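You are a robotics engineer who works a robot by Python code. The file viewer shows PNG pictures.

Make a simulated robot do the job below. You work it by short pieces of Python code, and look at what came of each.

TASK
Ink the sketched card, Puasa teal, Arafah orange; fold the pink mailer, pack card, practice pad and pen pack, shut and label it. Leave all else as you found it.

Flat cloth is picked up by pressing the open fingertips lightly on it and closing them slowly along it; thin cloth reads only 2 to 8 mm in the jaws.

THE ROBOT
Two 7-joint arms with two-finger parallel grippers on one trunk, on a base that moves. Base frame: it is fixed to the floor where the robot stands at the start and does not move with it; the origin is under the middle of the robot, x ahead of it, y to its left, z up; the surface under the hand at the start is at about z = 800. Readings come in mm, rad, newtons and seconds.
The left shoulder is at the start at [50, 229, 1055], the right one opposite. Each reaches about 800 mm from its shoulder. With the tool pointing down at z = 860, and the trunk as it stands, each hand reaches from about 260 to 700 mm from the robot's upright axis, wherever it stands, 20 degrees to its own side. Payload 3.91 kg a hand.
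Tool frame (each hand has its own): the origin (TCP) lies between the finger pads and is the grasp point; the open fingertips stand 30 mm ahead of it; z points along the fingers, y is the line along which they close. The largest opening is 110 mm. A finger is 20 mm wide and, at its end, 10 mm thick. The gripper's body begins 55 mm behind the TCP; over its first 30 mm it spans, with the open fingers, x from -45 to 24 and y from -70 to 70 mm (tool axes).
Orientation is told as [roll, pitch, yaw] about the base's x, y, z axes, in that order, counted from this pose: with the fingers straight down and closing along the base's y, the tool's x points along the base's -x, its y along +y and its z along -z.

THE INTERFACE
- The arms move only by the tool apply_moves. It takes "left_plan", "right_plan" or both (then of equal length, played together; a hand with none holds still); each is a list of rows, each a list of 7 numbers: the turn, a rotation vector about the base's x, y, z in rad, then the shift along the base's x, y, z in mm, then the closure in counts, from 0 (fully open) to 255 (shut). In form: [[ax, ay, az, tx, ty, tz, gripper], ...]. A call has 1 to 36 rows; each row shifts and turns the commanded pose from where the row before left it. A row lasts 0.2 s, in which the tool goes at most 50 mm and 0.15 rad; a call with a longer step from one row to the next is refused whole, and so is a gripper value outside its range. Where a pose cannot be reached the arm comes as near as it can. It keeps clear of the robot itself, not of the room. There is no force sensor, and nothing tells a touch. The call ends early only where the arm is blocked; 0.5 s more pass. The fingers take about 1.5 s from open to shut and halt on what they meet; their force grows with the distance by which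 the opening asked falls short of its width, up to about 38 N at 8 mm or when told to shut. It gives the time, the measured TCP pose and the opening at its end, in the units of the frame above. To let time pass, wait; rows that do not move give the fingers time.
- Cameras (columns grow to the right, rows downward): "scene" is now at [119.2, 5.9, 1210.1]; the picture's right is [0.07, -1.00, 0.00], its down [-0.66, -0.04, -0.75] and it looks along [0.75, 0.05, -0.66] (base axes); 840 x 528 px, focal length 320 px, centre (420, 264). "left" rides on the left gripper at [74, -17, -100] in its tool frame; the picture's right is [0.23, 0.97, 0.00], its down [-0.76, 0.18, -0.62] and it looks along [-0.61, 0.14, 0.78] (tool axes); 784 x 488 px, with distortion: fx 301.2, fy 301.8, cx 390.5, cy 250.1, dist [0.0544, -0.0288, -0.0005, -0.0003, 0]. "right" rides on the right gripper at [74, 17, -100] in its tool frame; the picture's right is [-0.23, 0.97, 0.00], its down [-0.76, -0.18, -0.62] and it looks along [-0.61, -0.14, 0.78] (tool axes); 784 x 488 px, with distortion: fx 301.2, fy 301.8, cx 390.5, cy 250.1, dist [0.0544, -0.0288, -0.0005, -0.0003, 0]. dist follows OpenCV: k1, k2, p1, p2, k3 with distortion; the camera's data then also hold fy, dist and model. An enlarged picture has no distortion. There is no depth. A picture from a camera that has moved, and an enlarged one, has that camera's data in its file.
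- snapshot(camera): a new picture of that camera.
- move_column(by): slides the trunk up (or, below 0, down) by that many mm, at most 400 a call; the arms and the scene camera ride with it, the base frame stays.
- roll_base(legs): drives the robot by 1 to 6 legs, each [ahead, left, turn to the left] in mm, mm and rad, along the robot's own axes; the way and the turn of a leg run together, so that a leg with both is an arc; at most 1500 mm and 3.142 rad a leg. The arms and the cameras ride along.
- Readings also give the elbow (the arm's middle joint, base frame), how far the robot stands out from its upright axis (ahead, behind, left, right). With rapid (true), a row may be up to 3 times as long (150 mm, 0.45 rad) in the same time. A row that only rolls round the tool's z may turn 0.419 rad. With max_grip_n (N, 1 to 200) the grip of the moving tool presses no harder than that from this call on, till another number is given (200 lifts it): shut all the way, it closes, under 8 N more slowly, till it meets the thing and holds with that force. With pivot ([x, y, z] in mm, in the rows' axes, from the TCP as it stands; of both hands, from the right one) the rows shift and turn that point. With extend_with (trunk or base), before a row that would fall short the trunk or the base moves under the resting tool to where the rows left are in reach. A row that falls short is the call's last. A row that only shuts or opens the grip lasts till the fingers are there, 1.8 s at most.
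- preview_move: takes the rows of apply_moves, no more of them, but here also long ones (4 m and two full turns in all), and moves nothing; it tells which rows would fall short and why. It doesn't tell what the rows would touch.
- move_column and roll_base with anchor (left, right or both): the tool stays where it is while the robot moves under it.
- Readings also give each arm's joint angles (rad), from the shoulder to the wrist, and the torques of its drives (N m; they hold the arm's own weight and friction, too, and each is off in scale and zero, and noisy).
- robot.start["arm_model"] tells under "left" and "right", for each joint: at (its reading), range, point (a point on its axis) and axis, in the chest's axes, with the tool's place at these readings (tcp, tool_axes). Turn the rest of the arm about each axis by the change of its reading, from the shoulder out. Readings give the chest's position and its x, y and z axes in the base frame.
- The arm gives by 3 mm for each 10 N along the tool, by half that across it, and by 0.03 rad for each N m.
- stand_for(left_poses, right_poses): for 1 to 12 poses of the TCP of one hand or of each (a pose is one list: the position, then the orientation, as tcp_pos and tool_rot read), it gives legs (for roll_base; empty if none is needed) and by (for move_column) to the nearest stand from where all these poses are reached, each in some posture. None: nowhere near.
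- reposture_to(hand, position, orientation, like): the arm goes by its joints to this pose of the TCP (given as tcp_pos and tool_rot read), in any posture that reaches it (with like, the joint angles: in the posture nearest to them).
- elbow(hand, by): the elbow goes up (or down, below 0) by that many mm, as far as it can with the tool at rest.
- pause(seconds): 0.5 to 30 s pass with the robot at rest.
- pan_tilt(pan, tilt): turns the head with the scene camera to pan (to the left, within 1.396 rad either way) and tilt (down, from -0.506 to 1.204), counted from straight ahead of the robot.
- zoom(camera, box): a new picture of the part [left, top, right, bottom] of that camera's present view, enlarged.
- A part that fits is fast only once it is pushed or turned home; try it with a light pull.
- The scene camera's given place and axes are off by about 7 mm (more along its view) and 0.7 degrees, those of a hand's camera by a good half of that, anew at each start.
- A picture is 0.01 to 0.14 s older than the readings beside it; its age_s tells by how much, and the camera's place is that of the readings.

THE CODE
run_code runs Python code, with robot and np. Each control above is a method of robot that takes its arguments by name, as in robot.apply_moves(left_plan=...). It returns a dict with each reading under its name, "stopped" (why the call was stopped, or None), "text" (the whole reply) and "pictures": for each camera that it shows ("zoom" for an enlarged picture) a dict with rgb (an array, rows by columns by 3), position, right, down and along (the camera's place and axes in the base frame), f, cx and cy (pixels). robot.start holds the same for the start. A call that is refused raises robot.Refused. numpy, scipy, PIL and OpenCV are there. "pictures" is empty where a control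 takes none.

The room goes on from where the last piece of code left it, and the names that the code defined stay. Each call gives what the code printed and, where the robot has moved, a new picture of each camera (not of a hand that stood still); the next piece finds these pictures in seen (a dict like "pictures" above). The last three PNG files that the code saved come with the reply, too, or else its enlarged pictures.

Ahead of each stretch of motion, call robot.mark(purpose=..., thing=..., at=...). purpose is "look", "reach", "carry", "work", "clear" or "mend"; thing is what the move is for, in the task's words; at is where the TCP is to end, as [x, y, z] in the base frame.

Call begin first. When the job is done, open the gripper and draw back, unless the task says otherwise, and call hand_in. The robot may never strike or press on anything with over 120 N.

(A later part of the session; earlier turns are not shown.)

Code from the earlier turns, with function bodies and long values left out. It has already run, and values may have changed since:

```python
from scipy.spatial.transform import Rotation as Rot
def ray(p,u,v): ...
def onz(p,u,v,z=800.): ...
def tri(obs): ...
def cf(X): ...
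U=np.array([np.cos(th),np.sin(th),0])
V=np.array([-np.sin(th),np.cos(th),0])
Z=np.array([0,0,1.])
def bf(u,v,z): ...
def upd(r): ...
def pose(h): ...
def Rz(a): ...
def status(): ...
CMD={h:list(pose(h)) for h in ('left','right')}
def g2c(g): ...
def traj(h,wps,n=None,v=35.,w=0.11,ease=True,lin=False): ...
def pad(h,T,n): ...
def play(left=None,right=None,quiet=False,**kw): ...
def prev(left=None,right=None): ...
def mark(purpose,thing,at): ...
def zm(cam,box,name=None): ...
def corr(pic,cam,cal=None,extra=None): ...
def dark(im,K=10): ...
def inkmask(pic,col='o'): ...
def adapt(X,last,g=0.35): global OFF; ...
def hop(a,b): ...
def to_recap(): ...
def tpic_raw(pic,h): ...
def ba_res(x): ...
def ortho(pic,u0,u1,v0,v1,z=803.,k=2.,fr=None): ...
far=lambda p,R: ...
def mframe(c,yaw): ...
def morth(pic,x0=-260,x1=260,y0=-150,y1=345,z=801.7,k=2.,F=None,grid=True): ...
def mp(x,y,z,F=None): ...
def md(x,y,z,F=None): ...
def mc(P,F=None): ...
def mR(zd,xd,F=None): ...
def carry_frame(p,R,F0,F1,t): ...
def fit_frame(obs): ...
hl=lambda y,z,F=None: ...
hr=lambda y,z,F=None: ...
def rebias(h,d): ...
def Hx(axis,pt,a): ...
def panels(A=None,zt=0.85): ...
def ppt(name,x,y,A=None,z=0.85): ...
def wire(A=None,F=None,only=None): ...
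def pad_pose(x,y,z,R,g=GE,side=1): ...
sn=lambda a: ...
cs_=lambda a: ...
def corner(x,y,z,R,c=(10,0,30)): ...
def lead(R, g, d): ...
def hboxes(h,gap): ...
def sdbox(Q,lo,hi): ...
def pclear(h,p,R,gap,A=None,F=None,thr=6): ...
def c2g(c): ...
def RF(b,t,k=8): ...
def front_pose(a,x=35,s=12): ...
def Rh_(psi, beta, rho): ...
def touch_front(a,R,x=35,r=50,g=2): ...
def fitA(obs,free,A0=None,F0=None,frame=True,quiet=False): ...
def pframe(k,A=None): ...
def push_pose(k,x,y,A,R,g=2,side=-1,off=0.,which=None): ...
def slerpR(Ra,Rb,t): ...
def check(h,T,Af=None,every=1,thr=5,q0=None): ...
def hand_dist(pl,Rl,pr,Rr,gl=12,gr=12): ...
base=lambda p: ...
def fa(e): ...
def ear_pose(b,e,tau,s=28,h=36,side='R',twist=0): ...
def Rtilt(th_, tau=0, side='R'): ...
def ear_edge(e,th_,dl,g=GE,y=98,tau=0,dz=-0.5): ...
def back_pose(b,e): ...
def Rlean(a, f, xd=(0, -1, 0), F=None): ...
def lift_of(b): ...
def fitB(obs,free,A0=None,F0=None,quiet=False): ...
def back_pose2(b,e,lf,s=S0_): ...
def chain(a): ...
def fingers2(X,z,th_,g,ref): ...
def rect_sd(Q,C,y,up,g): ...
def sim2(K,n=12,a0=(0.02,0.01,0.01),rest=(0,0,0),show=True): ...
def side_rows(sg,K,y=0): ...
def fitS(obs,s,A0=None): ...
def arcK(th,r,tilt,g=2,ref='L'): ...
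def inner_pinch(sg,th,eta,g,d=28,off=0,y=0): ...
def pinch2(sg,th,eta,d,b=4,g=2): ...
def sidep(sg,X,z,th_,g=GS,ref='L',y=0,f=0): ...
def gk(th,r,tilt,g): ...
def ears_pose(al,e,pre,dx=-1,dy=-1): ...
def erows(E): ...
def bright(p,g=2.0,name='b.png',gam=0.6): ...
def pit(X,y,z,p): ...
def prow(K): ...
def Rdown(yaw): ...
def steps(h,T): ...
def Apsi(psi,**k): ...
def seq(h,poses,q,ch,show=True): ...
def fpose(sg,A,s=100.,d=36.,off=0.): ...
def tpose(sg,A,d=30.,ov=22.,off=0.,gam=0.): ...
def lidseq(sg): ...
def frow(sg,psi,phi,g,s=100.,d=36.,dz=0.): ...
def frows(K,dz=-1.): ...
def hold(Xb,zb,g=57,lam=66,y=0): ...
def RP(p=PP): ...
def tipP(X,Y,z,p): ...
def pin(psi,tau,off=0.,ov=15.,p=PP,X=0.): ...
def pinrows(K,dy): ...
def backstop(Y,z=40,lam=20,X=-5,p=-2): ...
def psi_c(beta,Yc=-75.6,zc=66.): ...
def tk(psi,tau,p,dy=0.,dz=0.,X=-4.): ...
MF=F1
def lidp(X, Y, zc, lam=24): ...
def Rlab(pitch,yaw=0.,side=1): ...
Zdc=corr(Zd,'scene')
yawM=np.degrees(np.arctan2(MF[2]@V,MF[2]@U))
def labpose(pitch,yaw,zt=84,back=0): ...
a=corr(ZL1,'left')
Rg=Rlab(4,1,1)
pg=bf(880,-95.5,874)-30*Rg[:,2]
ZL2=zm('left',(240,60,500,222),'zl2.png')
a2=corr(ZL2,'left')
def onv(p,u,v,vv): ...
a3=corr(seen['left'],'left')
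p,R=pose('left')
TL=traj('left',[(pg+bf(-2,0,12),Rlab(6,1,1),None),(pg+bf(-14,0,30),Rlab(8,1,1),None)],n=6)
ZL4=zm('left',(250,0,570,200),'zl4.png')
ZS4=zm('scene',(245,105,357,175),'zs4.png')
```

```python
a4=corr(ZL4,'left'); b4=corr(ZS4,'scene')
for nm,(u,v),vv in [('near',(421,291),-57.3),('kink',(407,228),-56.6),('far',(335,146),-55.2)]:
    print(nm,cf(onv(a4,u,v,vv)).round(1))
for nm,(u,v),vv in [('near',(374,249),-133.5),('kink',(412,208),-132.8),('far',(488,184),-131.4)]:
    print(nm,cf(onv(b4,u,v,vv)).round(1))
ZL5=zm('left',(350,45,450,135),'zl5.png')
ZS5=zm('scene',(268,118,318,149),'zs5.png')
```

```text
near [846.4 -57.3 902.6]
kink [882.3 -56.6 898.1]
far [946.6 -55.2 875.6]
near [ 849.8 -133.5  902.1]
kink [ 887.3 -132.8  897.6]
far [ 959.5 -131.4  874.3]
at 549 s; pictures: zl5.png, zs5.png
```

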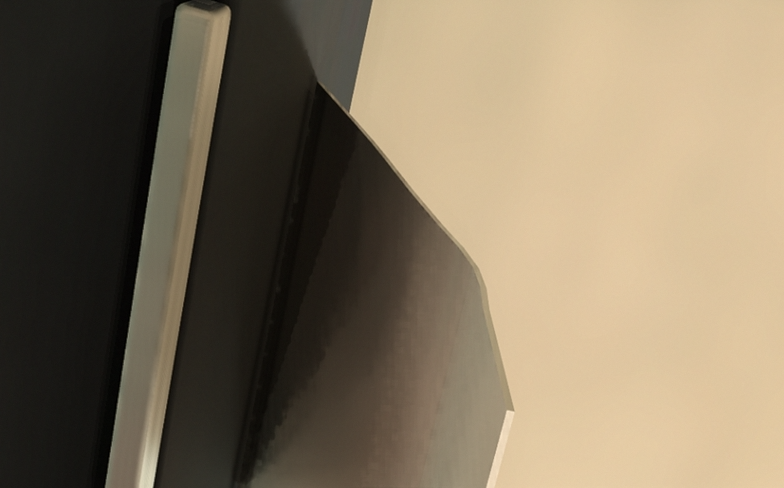

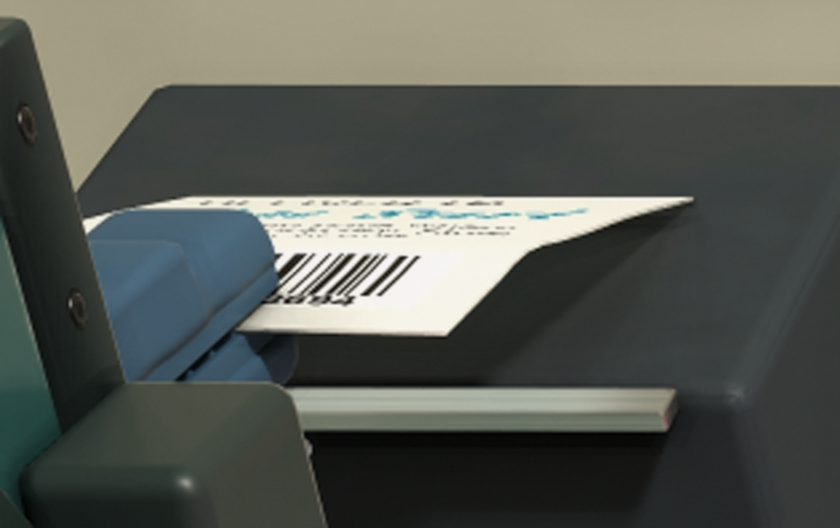

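```python
def labp(X,Y,z,pitch,yaw=0.):
    R=Rlab(pitch,yawM+yaw,1); return mp(X,Y,z)-30*R[:,2],R
pe,Re=labp(19,-32,150,10)
TL=traj('left',[(bf(815,-102,950),Rlab(8,1,1),None),(bf(680,-250,965),Rlab(9,2,1),None),(pe,Re,None)],v=32)
pr,Rr=tipP(60,38,190,8)
TR=traj('right',[(tipP(135,-40,150,13)[0],RP(13),None),(pr,Rr,None)],n=len(TL)-4)
print(len(TL),steps('left',TL),steps('right',TR))
TRp=pad('right',TR,len(TL))
for i in range(0,len(TL),2):
    print(i,mc(TL[i][0]).round(),mc(TRp[i][0]).round(),hand_dist(TL[i][0],TL[i][1],TRp[i][0],TRp[i][1],0,0))
q=check('left',TL,lambda i:Apsi(-1),every=3,thr=25)
q=check('right',TR,lambda i:Apsi(-1),every=3,thr=25)
r=prev(left=TL,right=TR)
```

```text
17 (35.2, 0.004) (19.3, 0.012)
0 [-295.  253.  123.] [150. -71. 120.] (np.float64(359.0131890863711), 'wrist/body')
2 [-283.  223.  154.] [145. -61. 153.] (np.float64(334.1703867307411), 'wrist/body')
4 [-245.  183.  161.] [136. -48. 178.] (np.float64(283.5860606106226), 'wrist/body')
6 [-194.  137.  164.] [123. -32. 194.] (np.float64(218.2275630225881), 'wrist/body')
8 [-145.   92.  165.] [105. -11. 208.] (np.float64(151.71386128227616), 'wrist/body')
10 [-102.   51.  164.] [ 81.  13. 217.] (np.float64(96.97334839240332), 'wrist/body')
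12 [-58.  10. 163.] [ 60.  34. 220.] (np.float64(59.7316047707538), 'body/body')
14 [-14. -31. 159.] [ 60.  34. 220.] (np.float64(65.78029622918912), 'f+/f-')
16 [ 19. -62. 155.] [ 60.  34. 220.] (np.float64(68.36765295609689), 'f+/f-')
0 [-295.  253.  123.] [ 1.62  0.55 -2.14  1.01 -0.28 -0.45  0.73] e 0.0 elb z 1068 {} hands 360
3 [-267.  204.  158.] [ 1.81  0.64 -2.23  1.38 -0.08 -0.65  0.58] e 0.0 elb z 1113 {} hands 322
6 [-194.  137.  164.] [ 1.88  0.61 -2.24  1.71  0.05 -0.97  0.51] e 0.0 elb z 1133 {} hands 245
9 [-124.   72.  165.] [ 1.89  0.49 -2.19  1.91  0.15 -1.27  0.5 ] e 0.0 elb z 1142 {} hands 167
12 [-58.  10. 163.] [ 1.85  0.32 -2.1   2.02  0.24 -1.54  0.51] e 0.0 elb z 1138 {} hands 101
15 [  8. -51. 157.] [ 1.75  0.11 -1.97  2.03  0.3  -1.8   0.48] e 0.0 elb z 1112 {} hands 34
16 [ 19. -62. 155.] [ 1.74  0.07 -1.96  2.02  0.31 -1.84  0.49] e 0.0 elb z 1109 {} hands 24
0 [150. -71. 120.] [ 1.95  0.74 -1.9   1.96 -1.58  1.3   1.19] e 0.0 elb z 1148 {} hands 361
3 [140. -55. 167.] [ 2.01  0.68 -1.84  1.84 -1.45  1.39  1.11] e 0.0 elb z 1167 {} hands 352
6 [123. -32. 194.] [ 2.02  0.58 -1.8   1.67 -1.38  1.45  1.03] e 0.0 elb z 1177 {} hands 335
9 [ 93.   1. 213.] [ 2.    0.42 -1.78  1.43 -1.32  1.51  0.95] e 0.0 elb z 1183 {} hands 308
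12 [ 60.  34. 220.] [ 1.97  0.25 -1.77  1.15 -1.29  1.55  0.85] e 0.0 elb z 1179 {} hands 276
every row is in reach
at 549 s; pictures: scene
```

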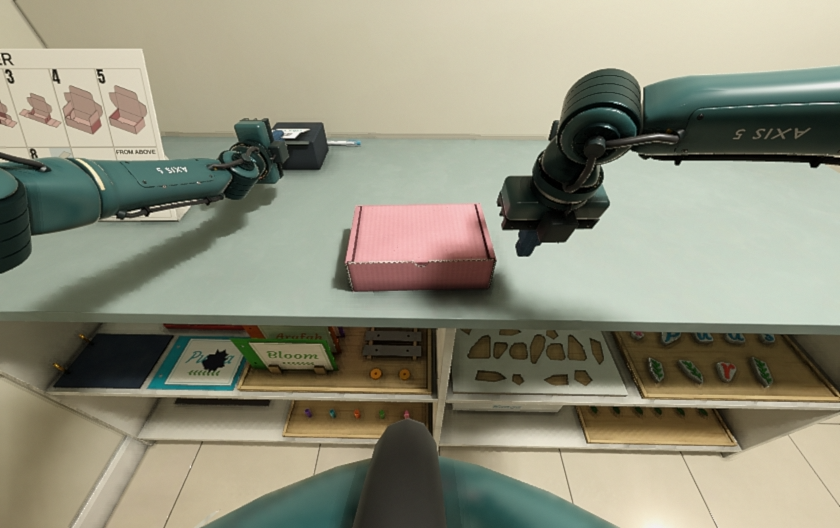

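```python
mark('carry','label',TL[-1][0])
r=play(left=TL,right=TR)
status()
```

```text
left uvz [ 531.16 -425.    955.6 ] err [1.25 0.05 0.39] rot err(deg) [ 0.08 -0.5  -0.42] gap 0.0 q [ 1.74  0.07 -1.97  2.03  0.3  -1.83  0.49] elb [ 416. -166. 1112.]
right uvz [ 625.95 -460.62 1017.  ] err [-1.08  1.1  -2.71] rot err(deg) [0.89 0.42 0.21] gap 0.0 q [ 1.96  0.25 -1.75  1.15 -1.29  1.55  0.85] elb [ 402. -686. 1173.]
t 552.4 stop None stand [  60.95 -406.91] 1.2 chest z 1064.1
left uvz [ 531.16 -425.    955.6 ] z [ 0.99  0.04 -0.17] y [0.16 0.01 0.99] gap 0.0 q [ 1.74  0.07 -1.97  2.03  0.3  -1.83  0.49] elb [ 415.94 -166.06 1111.5 ]
right uvz [ 625.95 -460.62 1017.  ] z [ 0.13  0.02 -0.99] y [ 0.05 -1.   -0.02] gap 0.0 q [ 1.96  0.25 -1.75  1.15 -1.29  1.55  0.85] elb [ 401.81 -686.47 1172.8 ]
at 552 s; pictures: scene, right, left
```

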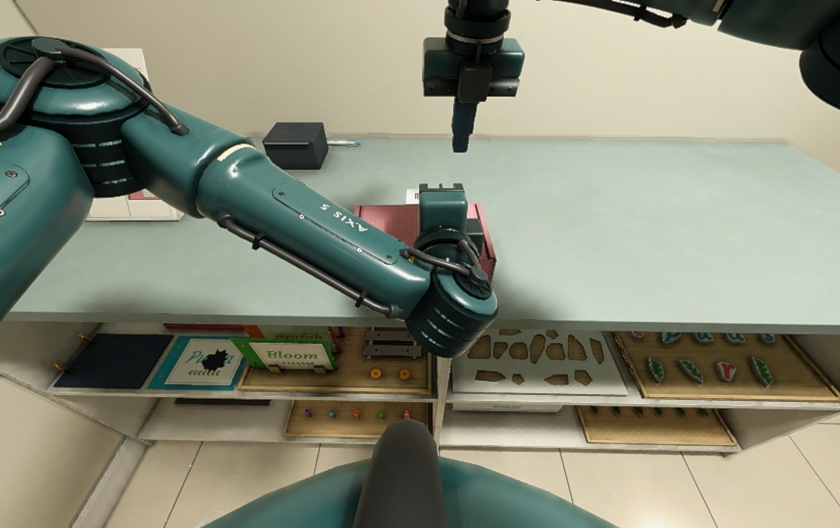

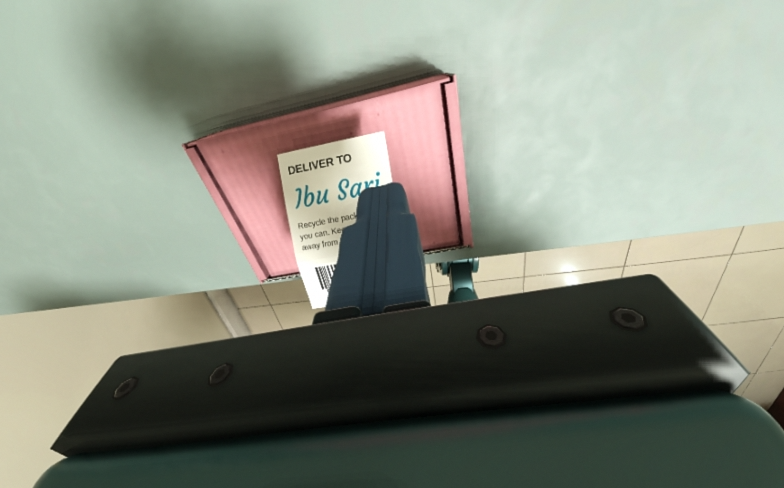

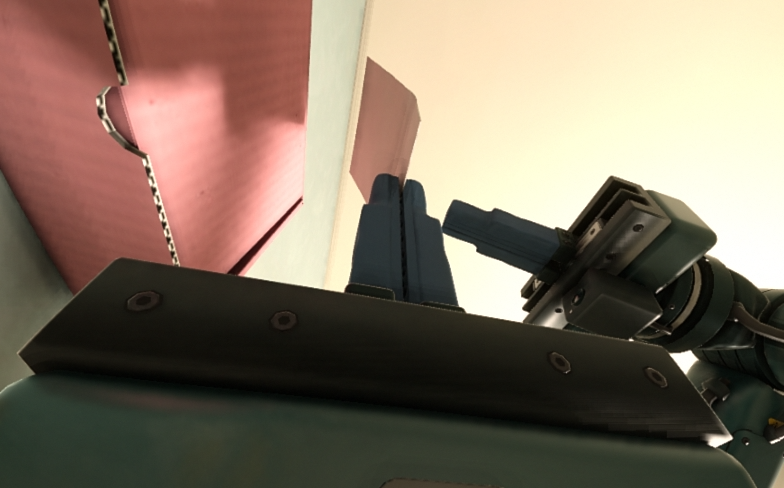

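```python
ZR6=zm('right',(150,55,570,316),'zr6.png')
ZL6=zm('left',(270,45,530,207),'zl6.png')
```

```text
at 552 s; pictures: zr6.png, zl6.png
```

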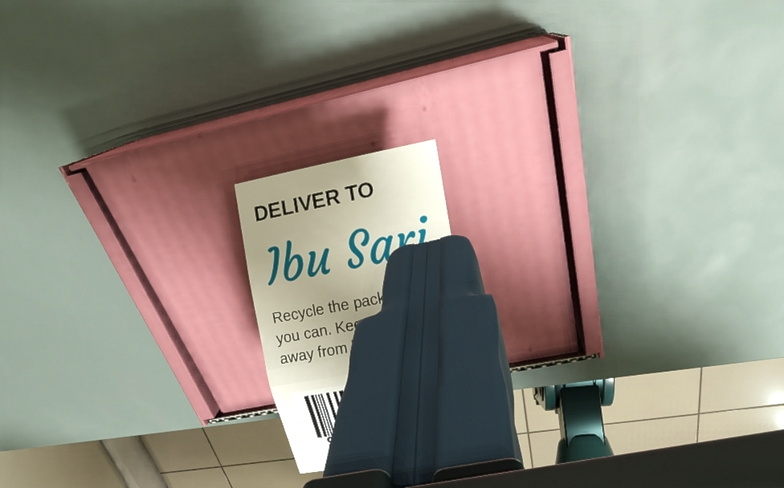

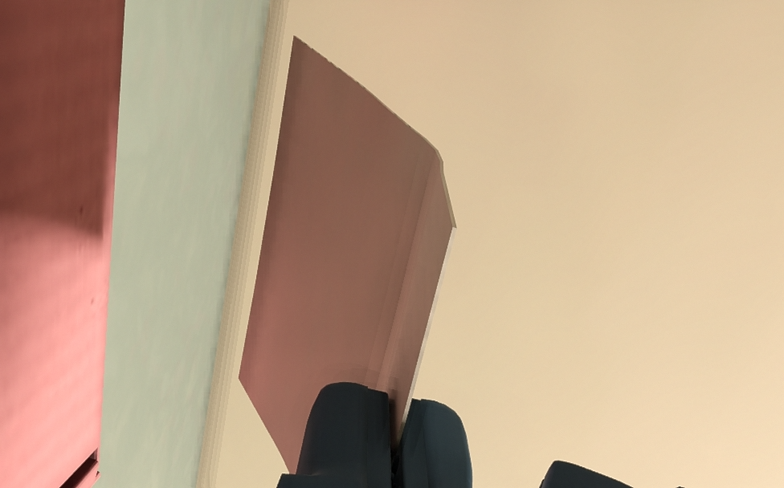

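```python
a6=corr(ZL6,'left'); c6=corr(ZR6,'right')
for nm,o in dict(fl=[(a6,294,36),(c6,234.5,184)],fr=[(a6,239,378),(c6,435,139.5)],nl=[(a6,456,227),(c6,301,474)],kl=[(a6,440,156),(c6,272,391)]).items():
    X,res=tri(o); print(nm,mc(X).round(1),res)
for nm,(u,v) in dict(bl=(60,167),br=(570,35),fr=(603,357),fl=(204,425)).items():
    print(nm, mc(onz(c6,u,v,866)).round(1))
p,R=pose('left'); print('tip',mc(p+30*R[:,2]))
```

```text
fl [-19.6  57.7 109.7] [0.46, 0.46]
fr [ 56.4  56.7 109.5] [0.56, 0.56]
nl [-20.1 -46.  153.4] [0.01, 0.01]
kl [-19.5  -9.9 147.9] [0.14, 0.14]
bl [-114.8   74.8   66. ]
br [110.8  76.   66. ]
fr [110.7 -69.9  66. ]
fl [-113.8  -71.4   66. ]
tip [ 19.22 -30.71 150.65]
at 552 s; pictures: none, as the robot has not moved
```

```python
XL,YF,ZLID=18.0,59.0,66.5
def layp(theta,p,dz=0.):
    ky=YF-77.3*cs_(theta); kz=ZLID+77.3*sn(theta)
    return labp(XL,ky-21.3*cs_(p)-1.2,kz+21.3*sn(p)+dz-0.6,p,0.9)
TL=traj('left',[(*layp(30,10,4),None),(*layp(24,14),None),(*layp(16,19),None),(*layp(8,24),None)],v=10,w=0.06)
pr,Rr=tipP(18,28,125,0)
TR=traj('right',[(pr,Rr,None)],n=len(TL))
print(len(TL),steps('left',TL),steps('right',TR))
for i in range(0,len(TL)):
    print(i,mc(TL[i][0]+30*TL[i][1][:,2]).round(1),mc(TR[i][0]+30*TR[i][1][:,2]).round(),hand_dist(TL[i][0],TL[i][1],TR[i][0],TR[i][1],0,0))
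q=check('left',TL+[(*layp(0,30),255)],lambda i:Apsi(0),every=3,thr=15)
r=prev(left=TL,right=TR)
```

```text
9 (11.0, 0.059) (9.7, 0.017)
0 [ 18.8 -31.4 144. ] [ 57.  37. 186.] (np.float64(67.44313934017117), 'f+/f-')
1 [ 18.4 -30.5 133.1] [ 52.  36. 178.] (np.float64(65.90315706952013), 'f+/f-')
2 [ 18.2 -30.2 123.4] [ 47.  35. 170.] (np.float64(64.5556949698908), 'f+/f-')
3 [ 18.  -30.1 115. ] [ 42.  34. 161.] (np.float64(63.208806675110665), 'f+/f-')
4 [ 18.  -31.7 106.5] [ 36.  32. 153.] (np.float64(63.366884045302776), 'f+/f-')
5 [ 18.  -34.6  99.7] [ 31.  31. 145.] (np.float64(63.731313521365514), 'f+/f-')
6 [ 18.  -36.6  94.2] [ 26.  30. 137.] (np.float64(62.612727886824885), 'f+/f+')
7 [ 18.  -37.8  88.3] [ 21.  29. 129.] (np.float64(61.10458417923533), 'f+/f+')
8 [ 18.  -38.2  85.3] [ 18.  28. 125.] (np.float64(60.29123493459541), 'f+/f+')
0 [ 19. -61. 149.] [ 1.73  0.07 -1.97  2.02  0.3  -1.84  0.5 ] e 0.0 elb z 1105 {} hands 71
3 [ 18. -60. 120.] [ 1.67  0.04 -2.03  1.98  0.26 -1.84  0.54] e 0.0 elb z 1087 {} hands 88
6 [ 18. -65. 104.] [ 1.65  0.07 -1.97  1.99  0.37 -1.78  0.5 ] e 0.0 elb z 1080 {} hands 107
9 [ 18. -64.  92.] [ 1.63  0.12 -1.88  1.96  0.53 -1.68  0.42] e 0.0 elb z 1077 {'f-:front': 14.3, 'f-b:front': 11.1, 'f+:lid': 10.1, 'f-:lid': 1.5, 'f-b:lid': 11.1, 'f-:tuck': 14.5, 'f-b:tuck': 11.1} hands 111
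every row is in reach
at 552 s; pictures: scene
```

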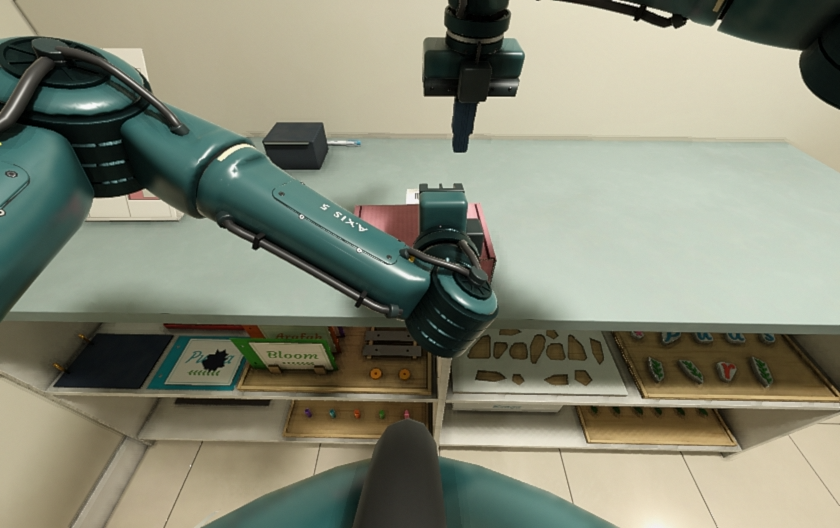

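```python
mark('carry','label',TL[-1][0])
r=play(left=TL,right=TR)
ZL7=zm('left',(270,45,530,207),'zl7.png')
```

```text
left uvz [ 527.29 -424.54  897.8 ] err [1.46 0.12 0.28] rot err(deg) [ 0.13 -0.23 -0.52] gap 0.0 q [ 1.63  0.1  -1.94  1.98  0.43 -1.73  0.47] elb [ 417. -161. 1078.]
right uvz [ 617.76 -418.17  953.7 ] err [-1.57  1.85 -1.3 ] rot err(deg) [0.5  0.37 0.2 ] gap 0.0 q [ 1.82  0.11 -1.77  1.02 -1.25  1.55  0.85] elb [ 419. -643. 1141.]
at 555 s; pictures: scene, right, left, zl7.png
```

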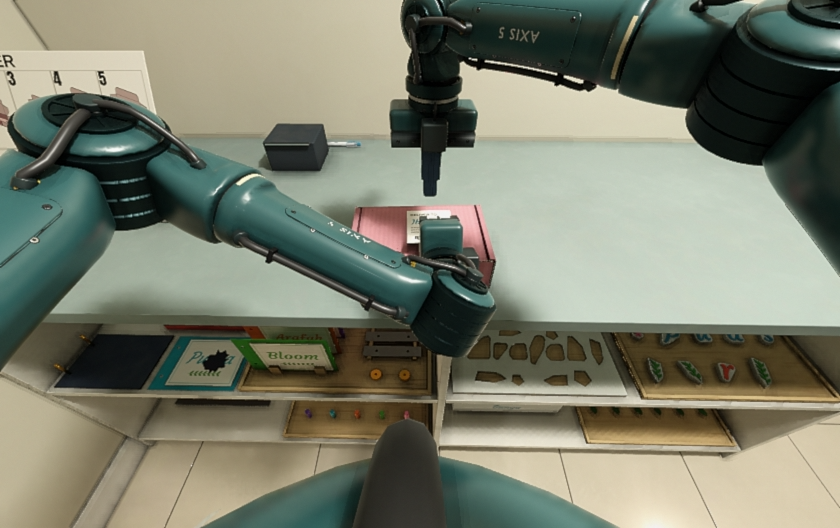

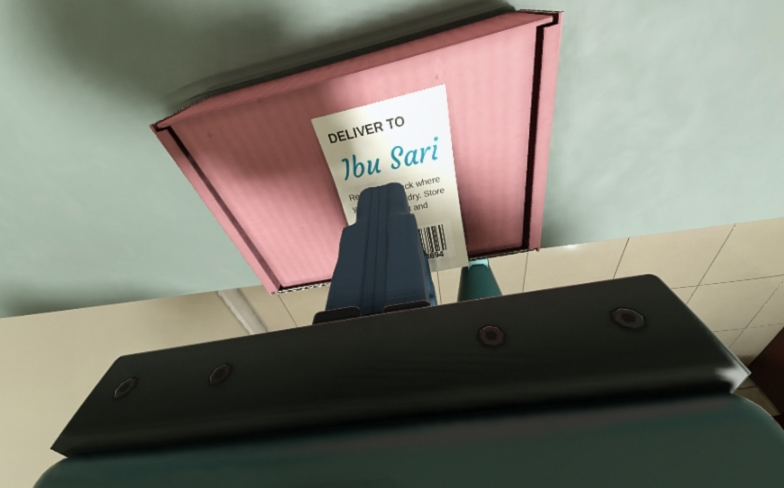

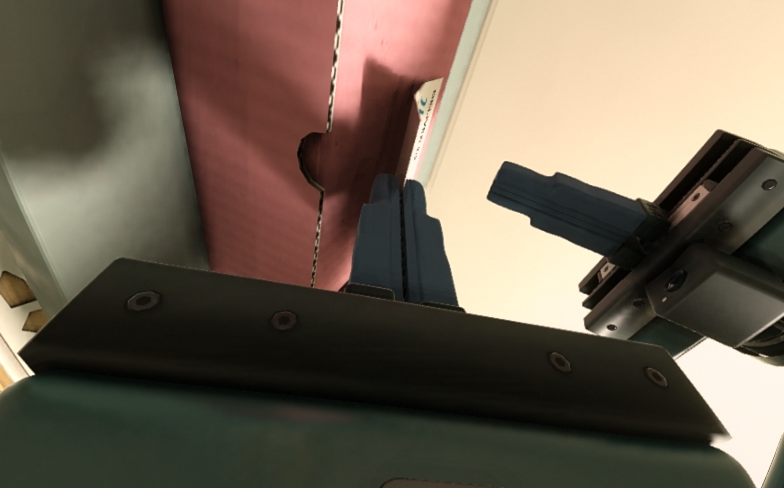

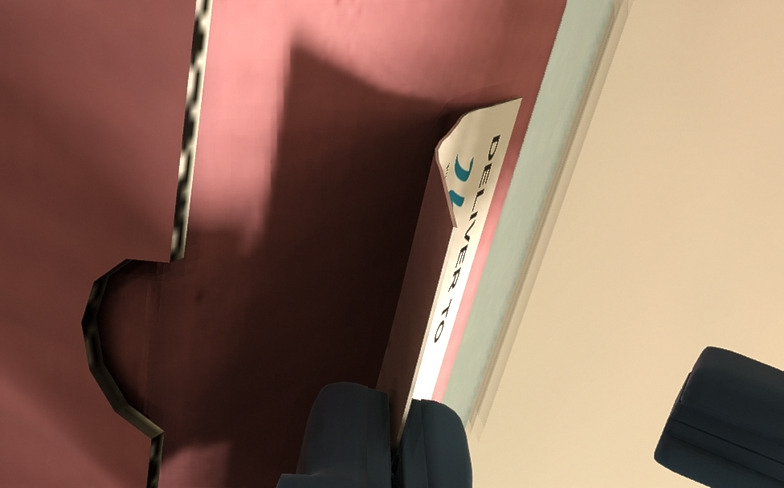

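```python
ZR7=zm('right',(130,0,590,300),'zr7.png')
```

```text
at 555 s; pictures: zr7.png
```

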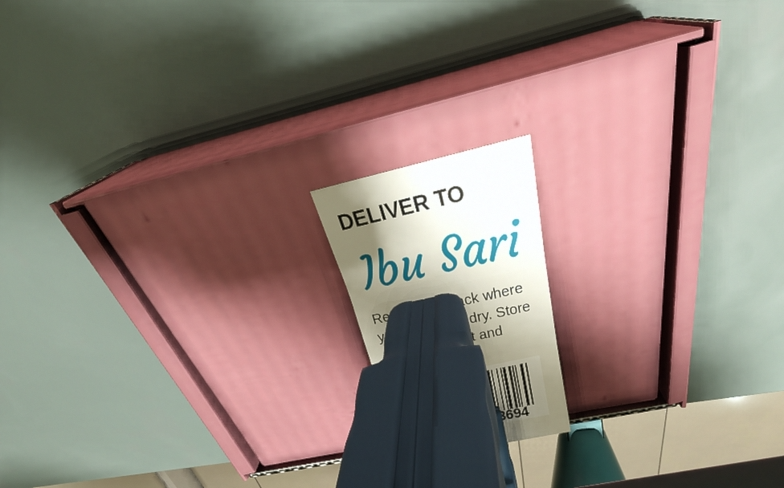

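```python
a7=corr(ZL7,'left'); c7=corr(ZR7,'right')
B=[(51,204),(720,21),(686,405),(245,477)]
for uv in B: print('box',mc(onz(c7,*uv,866)).round(1))
Lc=[(310,192),(530,134.5)]
for uv in Lc: print('lab',mc(onz(c7,*uv,866.3)).round(1))
X,res=tri([(a7,521,98),(c7,310,192)]); print(mc(X).round(1),res)
def onX(p,u,v,x):
    o,d=ray(p,u,v); o_,Xa,Ya=MF; return o+d*(x-(o-o_)@Xa)/(d@Xa)
for uv in [(456,227),(436,152),(465,112),(521,98)]: print(mc(onX(a7,*uv,-20.5)).round(1))
print('nr',mc(onz(c7,569,433,891.5)).round(1))
```

```text
box [-112.7   74.4   66. ]
box [111.8  75.   66. ]
box [112.3 -69.8  66. ]
box [-110.8  -70.    66. ]
lab [-21.1  57.6  66.3]
lab [55.3 58.3 66.3]
[-20.9  57.6  66.4] [0.18, 0.18]
[-20.5 -54.3  90.3]
[-20.5 -20.4  75.3]
[-20.5  19.8  66.2]
[-20.5  59.7  65.8]
nr [ 55.4 -51.5  91.5]
at 555 s; pictures: none, as the robot has not moved
```

```python
TR=traj('right',[(*tipP(18.5,40,76,0),None)],n=4)
TR+= [(*tipP(18.5,40,z,0),255) for z in (69,65,63,63)]
print(steps('right',TR))
mark('work','label',TR[-1][0])
r=play(right=TR,max_grip_n=25)
p,R=pose('right'); print('tip',mc(p+30*R[:,2]).round(1))
ZL8=zm('left',(270,45,530,207),'zl8.png')
```

```text
(16.8, 0.0)
right uvz [ 629.71 -417.57  898.1 ] err [-1.63  2.42  5.1 ] rot err(deg) [ 0.8  -0.02  0.14] gap 0.0 q [ 1.73  0.09 -1.81  0.98 -1.31  1.46  0.83] elb [ 426. -637. 1113.]
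tip [15.6 38.5 68.1]
at 557 s; pictures: scene, right, zl8.png
```

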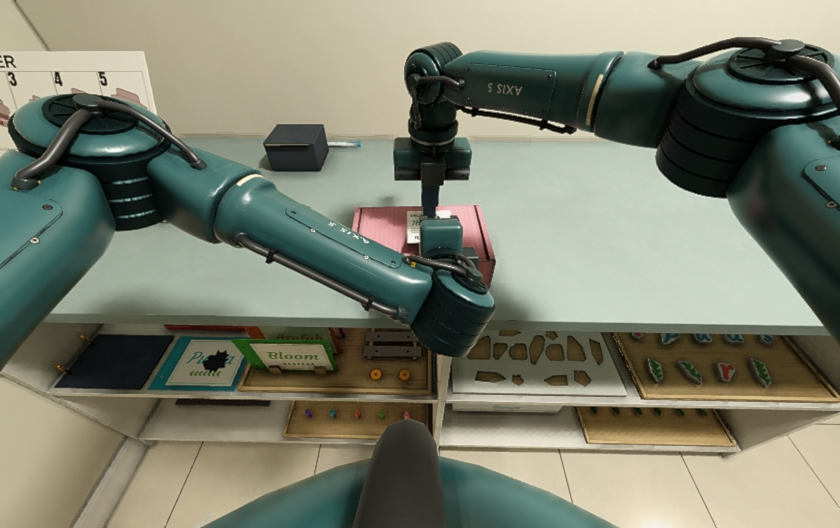

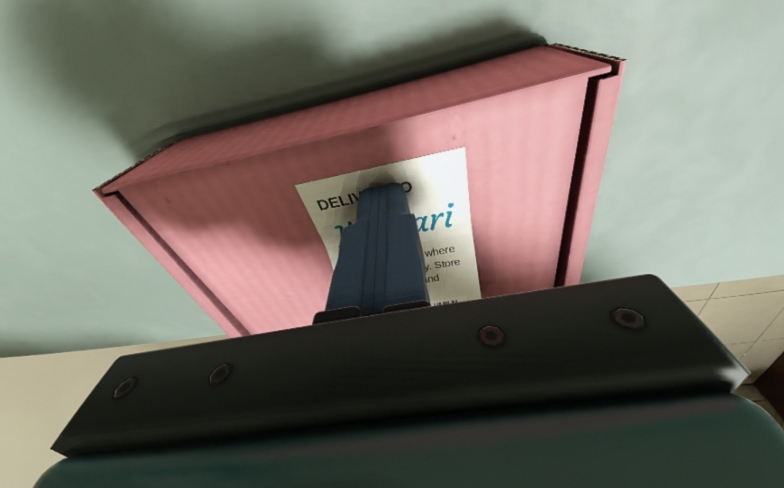

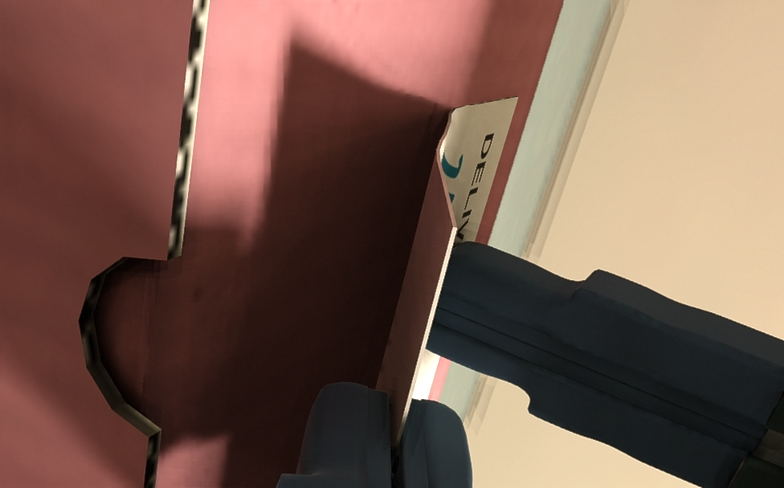

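```python
pl,Rl=CMD['left']
TL=[(pl+Z*1,Rl,g2c(13))]
TL+= [(pl+Z*1,Rl,g2c(13))]
TL+= [(pl+Z*1-Rl[:,2]*d+Z*dz,Rl,g2c(13)) for d,dz in ((4,0),(12,-1),(22,-2),(31,-3),(35,-3))]
print(steps('left',TL))
q=check('left',TL,lambda i:Apsi(0),every=2,thr=15)
mark('clear','label',TL[-1][0])
r=play(left=TL)
ZL9=zm('left',(270,20,560,200),'zl9.png')
```

```text
(9.6, 0.0)
0 [ 18. -66.  99.] [ 1.63  0.09 -1.93  1.98  0.44 -1.73  0.47] e 0.0 elb z 1079 {'f-:front': 14.2, 'f-b:front': 11.9, 'f-:lid': 4.9, 'f-b:lid': 11.9, 'f-:tuck': 14.3, 'f-b:tuck': 11.9} hands 61
2 [ 18. -69. 100.] [ 1.63  0.09 -1.92  1.99  0.44 -1.75  0.47] e 0.0 elb z 1080 {'f-:front': 14.2, 'f-b:front': 14.7, 'f-:lid': 6.5, 'f-b:lid': 14.5, 'f-:tuck': 14.3, 'f-b:tuck': 14.5} hands 65
4 [ 19. -86. 105.] [ 1.64  0.08 -1.91  2.03  0.46 -1.8   0.48] e 0.0 elb z 1081 {'f-:front': 12.5, 'f-:lid': 11.7, 'f-:tuck': 12.5} hands 71
6 [ 19. -98. 110.] [ 1.64  0.07 -1.9   2.06  0.47 -1.84  0.5 ] e 0.0 elb z 1082 {} hands 76
left uvz [ 494.74 -425.65  911.6 ] err [0.82 0.95 1.84] rot err(deg) [-0.04 -0.35 -0.52] gap 13.1 q [ 1.64  0.07 -1.9   2.07  0.45 -1.84  0.49] elb [ 419. -166. 1081.]
at 558 s; pictures: scene, left, zl9.png
```

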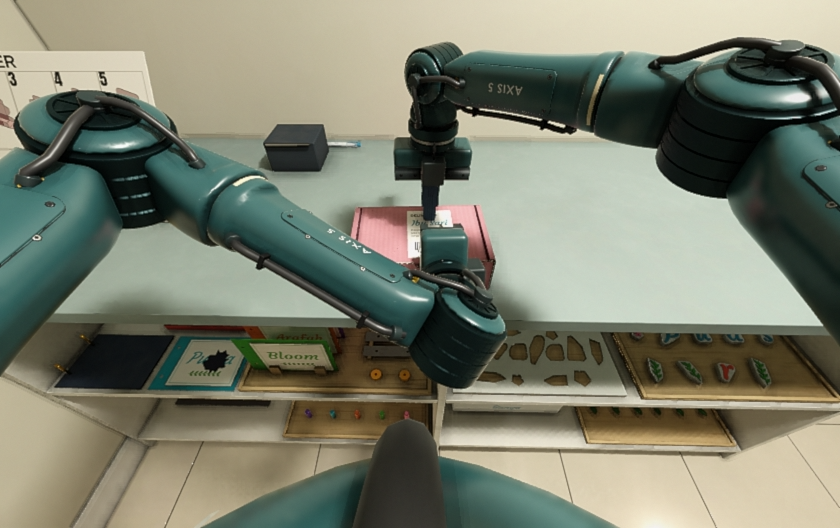

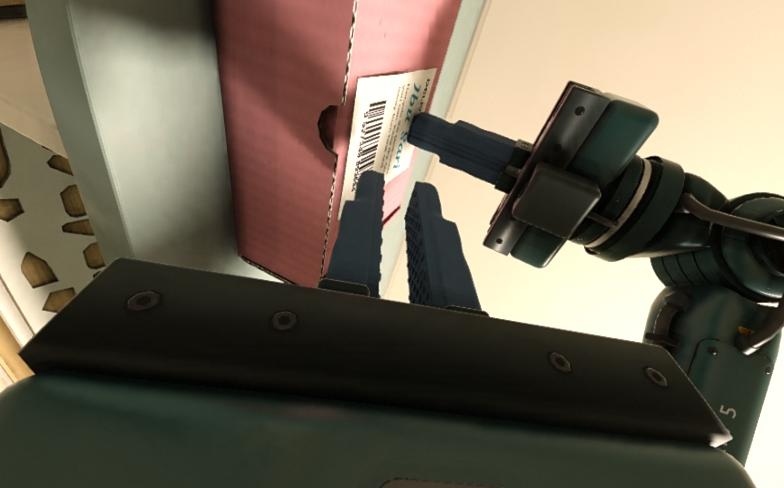

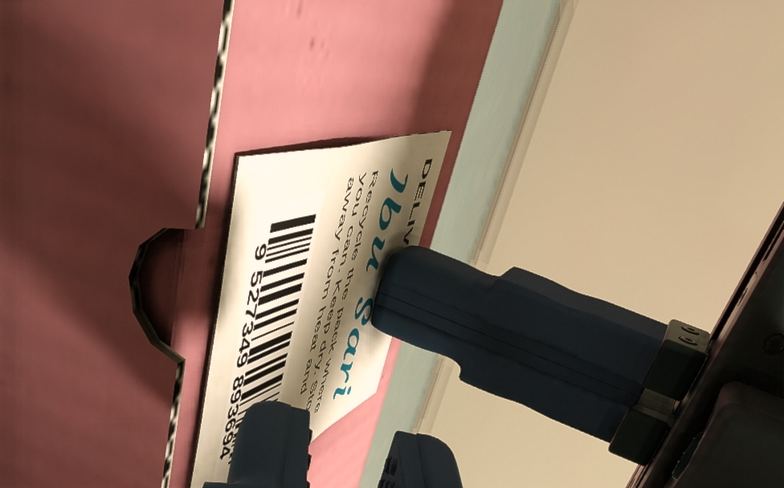

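```python
def presses(pts,y0,g0,X=19.5):
    T=[]; yp,gp=y0,g0
    for Y,zc,g in pts:
        T+=[(*tipP(X,yp,76,0),gp),(*tipP(X,Y,76,0),g),(*tipP(X,Y,67.5,0),g),(*tipP(X,Y,zc,0),g),(*tipP(X,Y,zc,0),g)]
        yp,gp=Y,g
    return T
TR=presses([(20,64,255),(1,63.5,255),(-18,63,255),(-40,62.5,255)],40,255)
TL=traj('left',[(*labp(-40,-82,108,24,-5),20),(*labp(-150,-85,120,22,-22),70)],v=25)
print(len(TL),len(TR),steps('left',TL),steps('right',TR))
q=check('left',TL,lambda i:Apsi(0),every=1,thr=15)
TLp=pad('left',TL,len(TR))
print([round(hand_dist(TLp[i][0],TLp[i][1],TR[i][0],TR[i][1],c2g(TLp[i][2]),0)[0]) for i in range(len(TR))])
r=prev(left=TL,right=TR)
if 'every' in r['text']:
    mark('work','label',TR[-1][0])
    r=play(left=TL,right=TR)
    p,R=pose('right'); print('tip',mc(p+30*R[:,2]).round(1))
```

```text
9 20 (23.0, 0.057) (22.0, 0.0)
0 [   8. -100.  112.] [ 1.65  0.11 -1.9   2.12  0.45 -1.83  0.49] e 0.0 elb z 1084 {} hands 76
1 [ -14. -105.  116.] [ 1.67  0.19 -1.92  2.21  0.43 -1.81  0.48] e 0.0 elb z 1091 {} hands 77
2 [ -36. -109.  119.] [ 1.7   0.28 -1.95  2.3   0.4  -1.77  0.47] e 0.0 elb z 1098 {} hands 80
3 [ -58. -111.  122.] [ 1.73  0.39 -1.99  2.38  0.34 -1.7   0.45] e 0.0 elb z 1106 {} hands 85
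4 [ -81. -112.  125.] [ 1.77  0.51 -2.05  2.45  0.27 -1.6   0.42] e 0.0 elb z 1112 {} hands 91
5 [-103. -113.  127.] [ 1.97  0.53 -2.26  2.48  0.23 -1.44  0.55] e 7.2 elb z 1162 {} hands 98
6 [-126. -113.  129.] [ 2.05  0.63 -2.38  2.48  0.13 -1.27  0.54] e 18.5 elb z 1173 {} hands 107
7 [-149. -112.  131.] [ 2.04  0.85 -2.4   2.48  0.01 -1.06  0.41] e 22.8 elb z 1150 {} hands 119
8 [-160. -111.  131.] [ 2.04  0.97 -2.41  2.48 -0.03 -0.95  0.33] e 21.6 elb z 1138 {} hands 126
[85, 72, 67, 69, 72, 82, 80, 96, 105, 105, 105, 98, 98, 98, 98, 98, 94, 94, 94, 94]
left hand would fall short: row 7, 8, 9 (row 7: joint 4 at its end (1 is at the shoulder); short by 23.0 mm and 0.052 rad; the last pose is in reach with the trunk moved by 50.0 mm; with extend_with the robot looks for a place from which the rows are in reach)
at 558 s; pictures: scene
```

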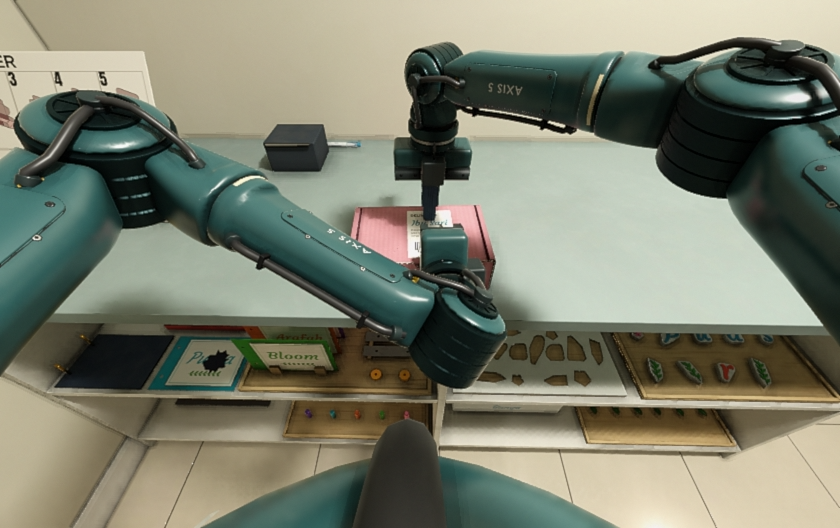

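```python
TL=traj('left',[(*labp(-45,-72,112,24,-6),20),(*labp(-165,-35,130,22,-28),70)],v=25)
print(len(TL),len(TR),steps('left',TL),steps('right',TR))
q=check('left',TL,lambda i:Apsi(0),every=1,thr=15)
TLp=pad('left',TL,len(TR))
print([round(hand_dist(TLp[i][0],TLp[i][1],TR[i][0],TR[i][1],c2g(TLp[i][2]),0)[0]) for i in range(len(TR))])
r=prev(left=TL,right=TR)
ok='every' in r['text'] and not any(pclear('left',p,R,c2g(g),Apsi(0),thr=8) for p,R,g in TL)
print(ok)
if ok:
    mark('work','label',TR[-1][0])
    r=play(left=TL,right=TR)
    p,R=pose('right'); print('tip',mc(p+30*R[:,2]).round(1))
```

```text
10 20 (23.5, 0.064) (22.0, 0.0)
0 [  8. -99. 112.] [ 1.65  0.11 -1.9   2.11  0.45 -1.83  0.49] e 0.0 elb z 1084 {} hands 75
1 [ -15. -101.  118.] [ 1.68  0.21 -1.92  2.21  0.43 -1.79  0.47] e 0.0 elb z 1093 {} hands 72
2 [ -37. -101.  122.] [ 1.71  0.3  -1.95  2.29  0.39 -1.73  0.45] e 0.0 elb z 1101 {} hands 72
3 [-59. -97. 126.] [ 1.74  0.42 -1.98  2.35  0.34 -1.64  0.42] e 0.0 elb z 1109 {} hands 75
4 [-81. -93. 130.] [ 1.78  0.55 -2.03  2.41  0.28 -1.51  0.38] e 0.0 elb z 1116 {} hands 74
5 [-103.  -88.  133.] [ 1.82  0.69 -2.08  2.44  0.21 -1.36  0.32] e 0.0 elb z 1120 {} hands 77
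6 [-124.  -82.  136.] [ 1.86  0.83 -2.13  2.45  0.15 -1.18  0.25] e 0.0 elb z 1120 {} hands 84
7 [-146.  -74.  138.] [ 1.9   0.97 -2.18  2.44  0.11 -0.99  0.18] e 0.0 elb z 1118 {} hands 94
8 [-167.  -65.  140.] [ 1.95  1.09 -2.22  2.4   0.1  -0.79  0.1 ] e 0.0 elb z 1114 {} hands 106
9 [-178.  -60.  141.] [ 1.97  1.14 -2.24  2.37  0.1  -0.69  0.06] e 0.0 elb z 1111 {} hands 113
[84, 68, 61, 57, 55, 63, 64, 81, 99, 108, 108, 108, 108, 108, 108, 108, 108, 108, 108, 108]
every row is in reach
True
left uvz [ 524.23 -227.23  943.3 ] err [1.19 0.86 2.06] rot err(deg) [-0.08 -0.16 -0.32] gap 69.4 q [ 1.91  1.16 -2.18  2.37  0.13 -0.68  0.  ] elb [ 232.  105. 1103.]
right uvz [ 550.39 -421.62  894.7 ] err [-1.07  2.95  2.2 ] rot err(deg) [0.86 0.1  0.14] gap 0.0 q [ 1.78  0.26 -1.81  1.45 -1.33  1.4   1.12] elb [ 415. -690. 1124.]
tip [ 16.1 -41.   64.7]
at 562 s; pictures: scene, right, left
```

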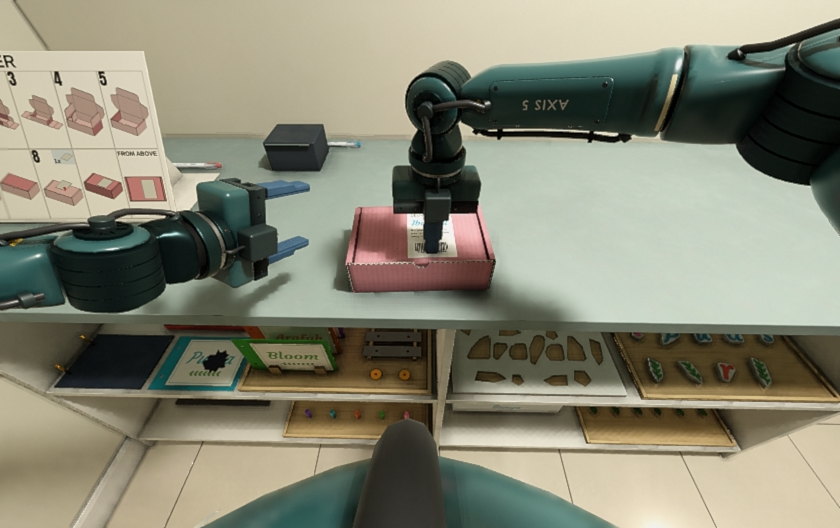

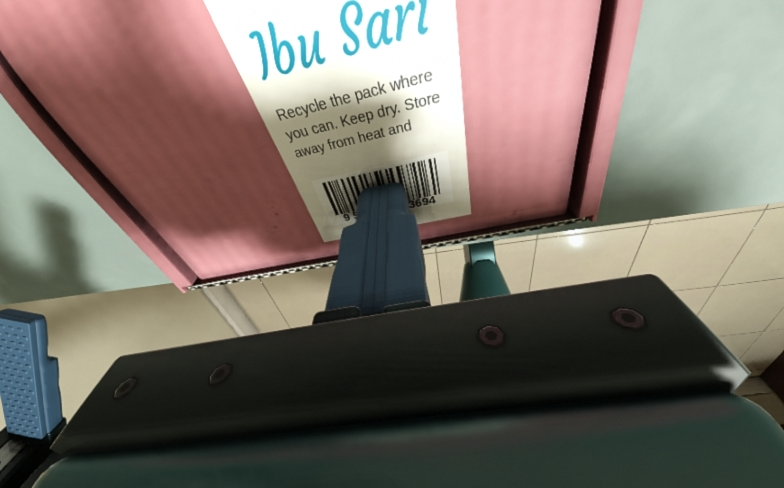

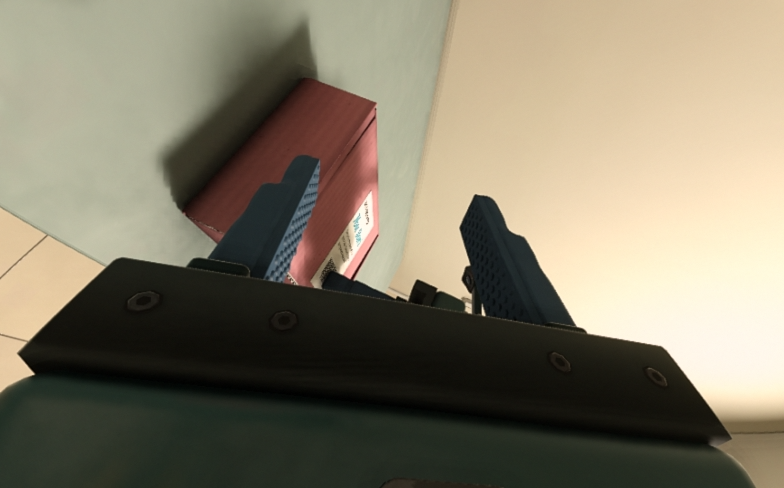

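```python
ZL10=zm('left',(270,180,450,292),'zl10.png')
ZS10=zm('scene',(340,195,505,299),'zs10.png')
```

```text
at 562 s; pictures: zl10.png, zs10.png
```

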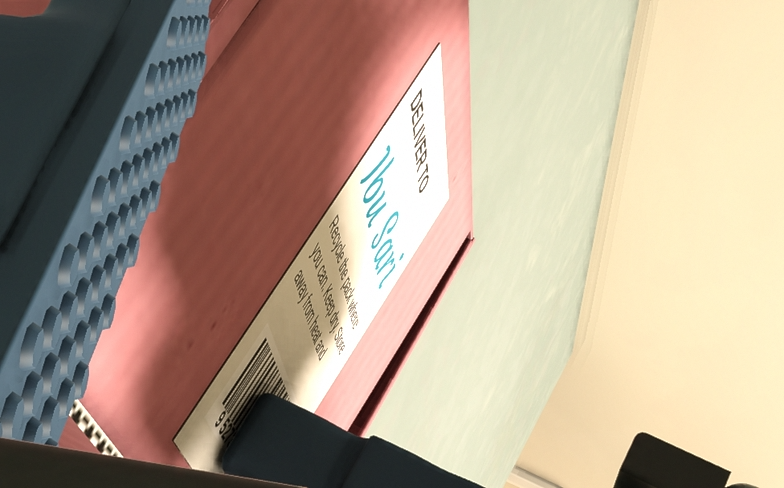

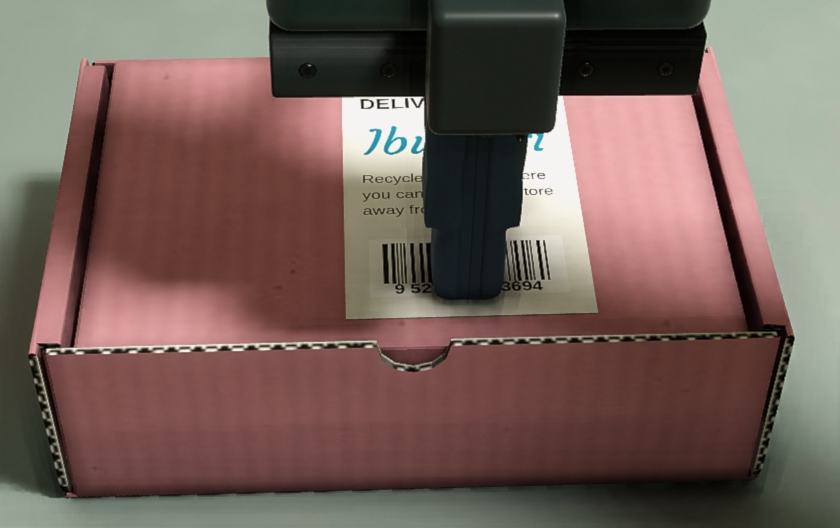

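```python
Rw=Rot.from_rotvec(-np.radians(0.8)*U).as_matrix()@RP(0)
def wp(X,Y,z): return mp(X,Y,z)-30*Rw[:,2],Rw
g=g2c(46); Xw=19.5
TR=[(*tipP(19.5,-40,74,0),255),(*wp(Xw,-43,78),g),(*wp(Xw,-43,78),g)]
pts=[(-43,61),(-14,62),(16,63),(47,64)]; yp=None
for Y,zc in pts:
    if yp is not None: TR+=[(*wp(Xw,yp,76),g),(*wp(Xw,Y,76),g)]
    TR+=[(*wp(Xw,Y,67.5),g),(*wp(Xw,Y,zc),g),(*wp(Xw,Y,zc),g)]; yp=Y
print(len(TR),steps('right',TR))
r=prev(right=TR)
if 'every' in r['text']:
    mark('work','label',TR[-1][0])
    r=play(right=TR)
    p,R=pose('right'); print('tip',mc(p+30*R[:,2]).round(1))
```

```text
21 (31.0, 0.014)
every row is in reach
right uvz [ 635.42 -420.35  898.2 ] err [-2.95 -0.11  4.2 ] rot err(deg) [ 0.86 -0.05  0.03] gap 45.3 q [ 1.71  0.07 -1.79  0.92 -1.33  1.49  0.8 ] elb [ 424. -630. 1110.]
tip [19.  44.1 68.2]
at 567 s; pictures: scene, right
```

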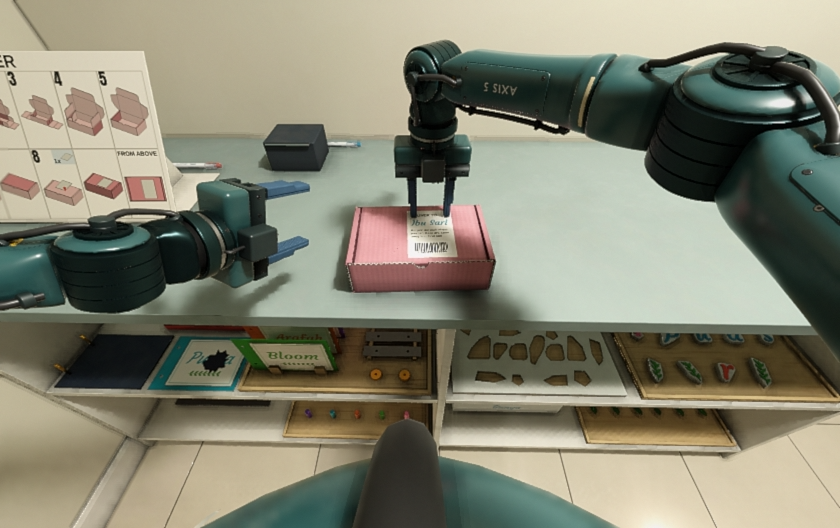

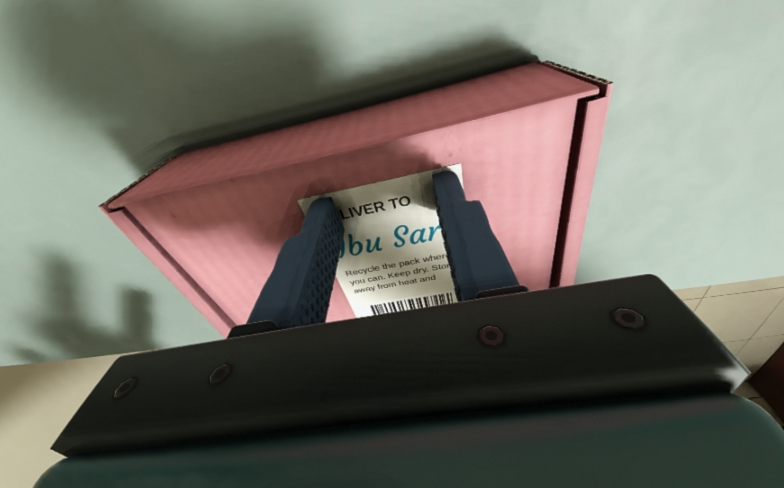

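```python
TR=traj('right',[(*wp(Xw,47,100),50),(*tipP(90,20,170,4),90),(*tipP(230,-30,200,10),110)],v=35)
TL=traj('left',[(*labp(-245,-5,200,25,-28),110)],n=len(TR)-3)
print(len(TR),steps('right',TR),steps('left',TL))
q=check('left',TL,lambda i:Apsi(0),every=2,thr=15)
r=prev(left=TL,right=TR)
if 'every' in r['text']:
    mark('clear','mailer',TR[-1][0])
    r=play(left=TL,right=TR)
    r=upd(robot.pause(seconds=2))
    ZS11=zm('scene',(335,190,510,300),'zs11.png')
    ZS12=zm('scene',(130,100,400,270),'zs12.png')
```

```text
10 (37.6, 0.022) (18.6, 0.009)
0 [-185.  -57.  147.] [ 1.95  1.18 -2.19  2.37  0.18 -0.66 -0.03] e 0.0 elb z 1105 {} hands 120
2 [-211.  -47.  171.] [ 2.12  1.25 -2.26  2.33  0.41 -0.55 -0.23] e 0.0 elb z 1114 {} hands 140
4 [-238.  -37.  195.] [ 2.31  1.3  -2.36  2.27  0.71 -0.48 -0.49] e 0.0 elb z 1121 {} hands 166
6 [-258.  -29.  213.] [ 2.44  1.32 -2.42  2.22  0.97 -0.45 -0.73] e 0.0 elb z 1124 {} hands 188
every row is in reach
left uvz [ 550.49 -146.15 1014.5 ] err [0.51 0.95 1.82] rot err(deg) [-0.23 -0.62 -0.38] gap 109.8 q [ 2.19  1.38 -2.15  2.22  1.01 -0.5  -0.83] elb [ 167.  128. 1104.]
right uvz [ 562.5 -634.4 1026.8] err [-3.2   0.25 -2.74] rot err(deg) [0.83 0.47 0.29] gap 108.2 q [ 2.04  0.84 -1.76  1.67 -1.35  1.58  0.79] elb [ 320. -848. 1165.]
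at 571 s; pictures: scene, right, left, zs11.png, zs12.png
```

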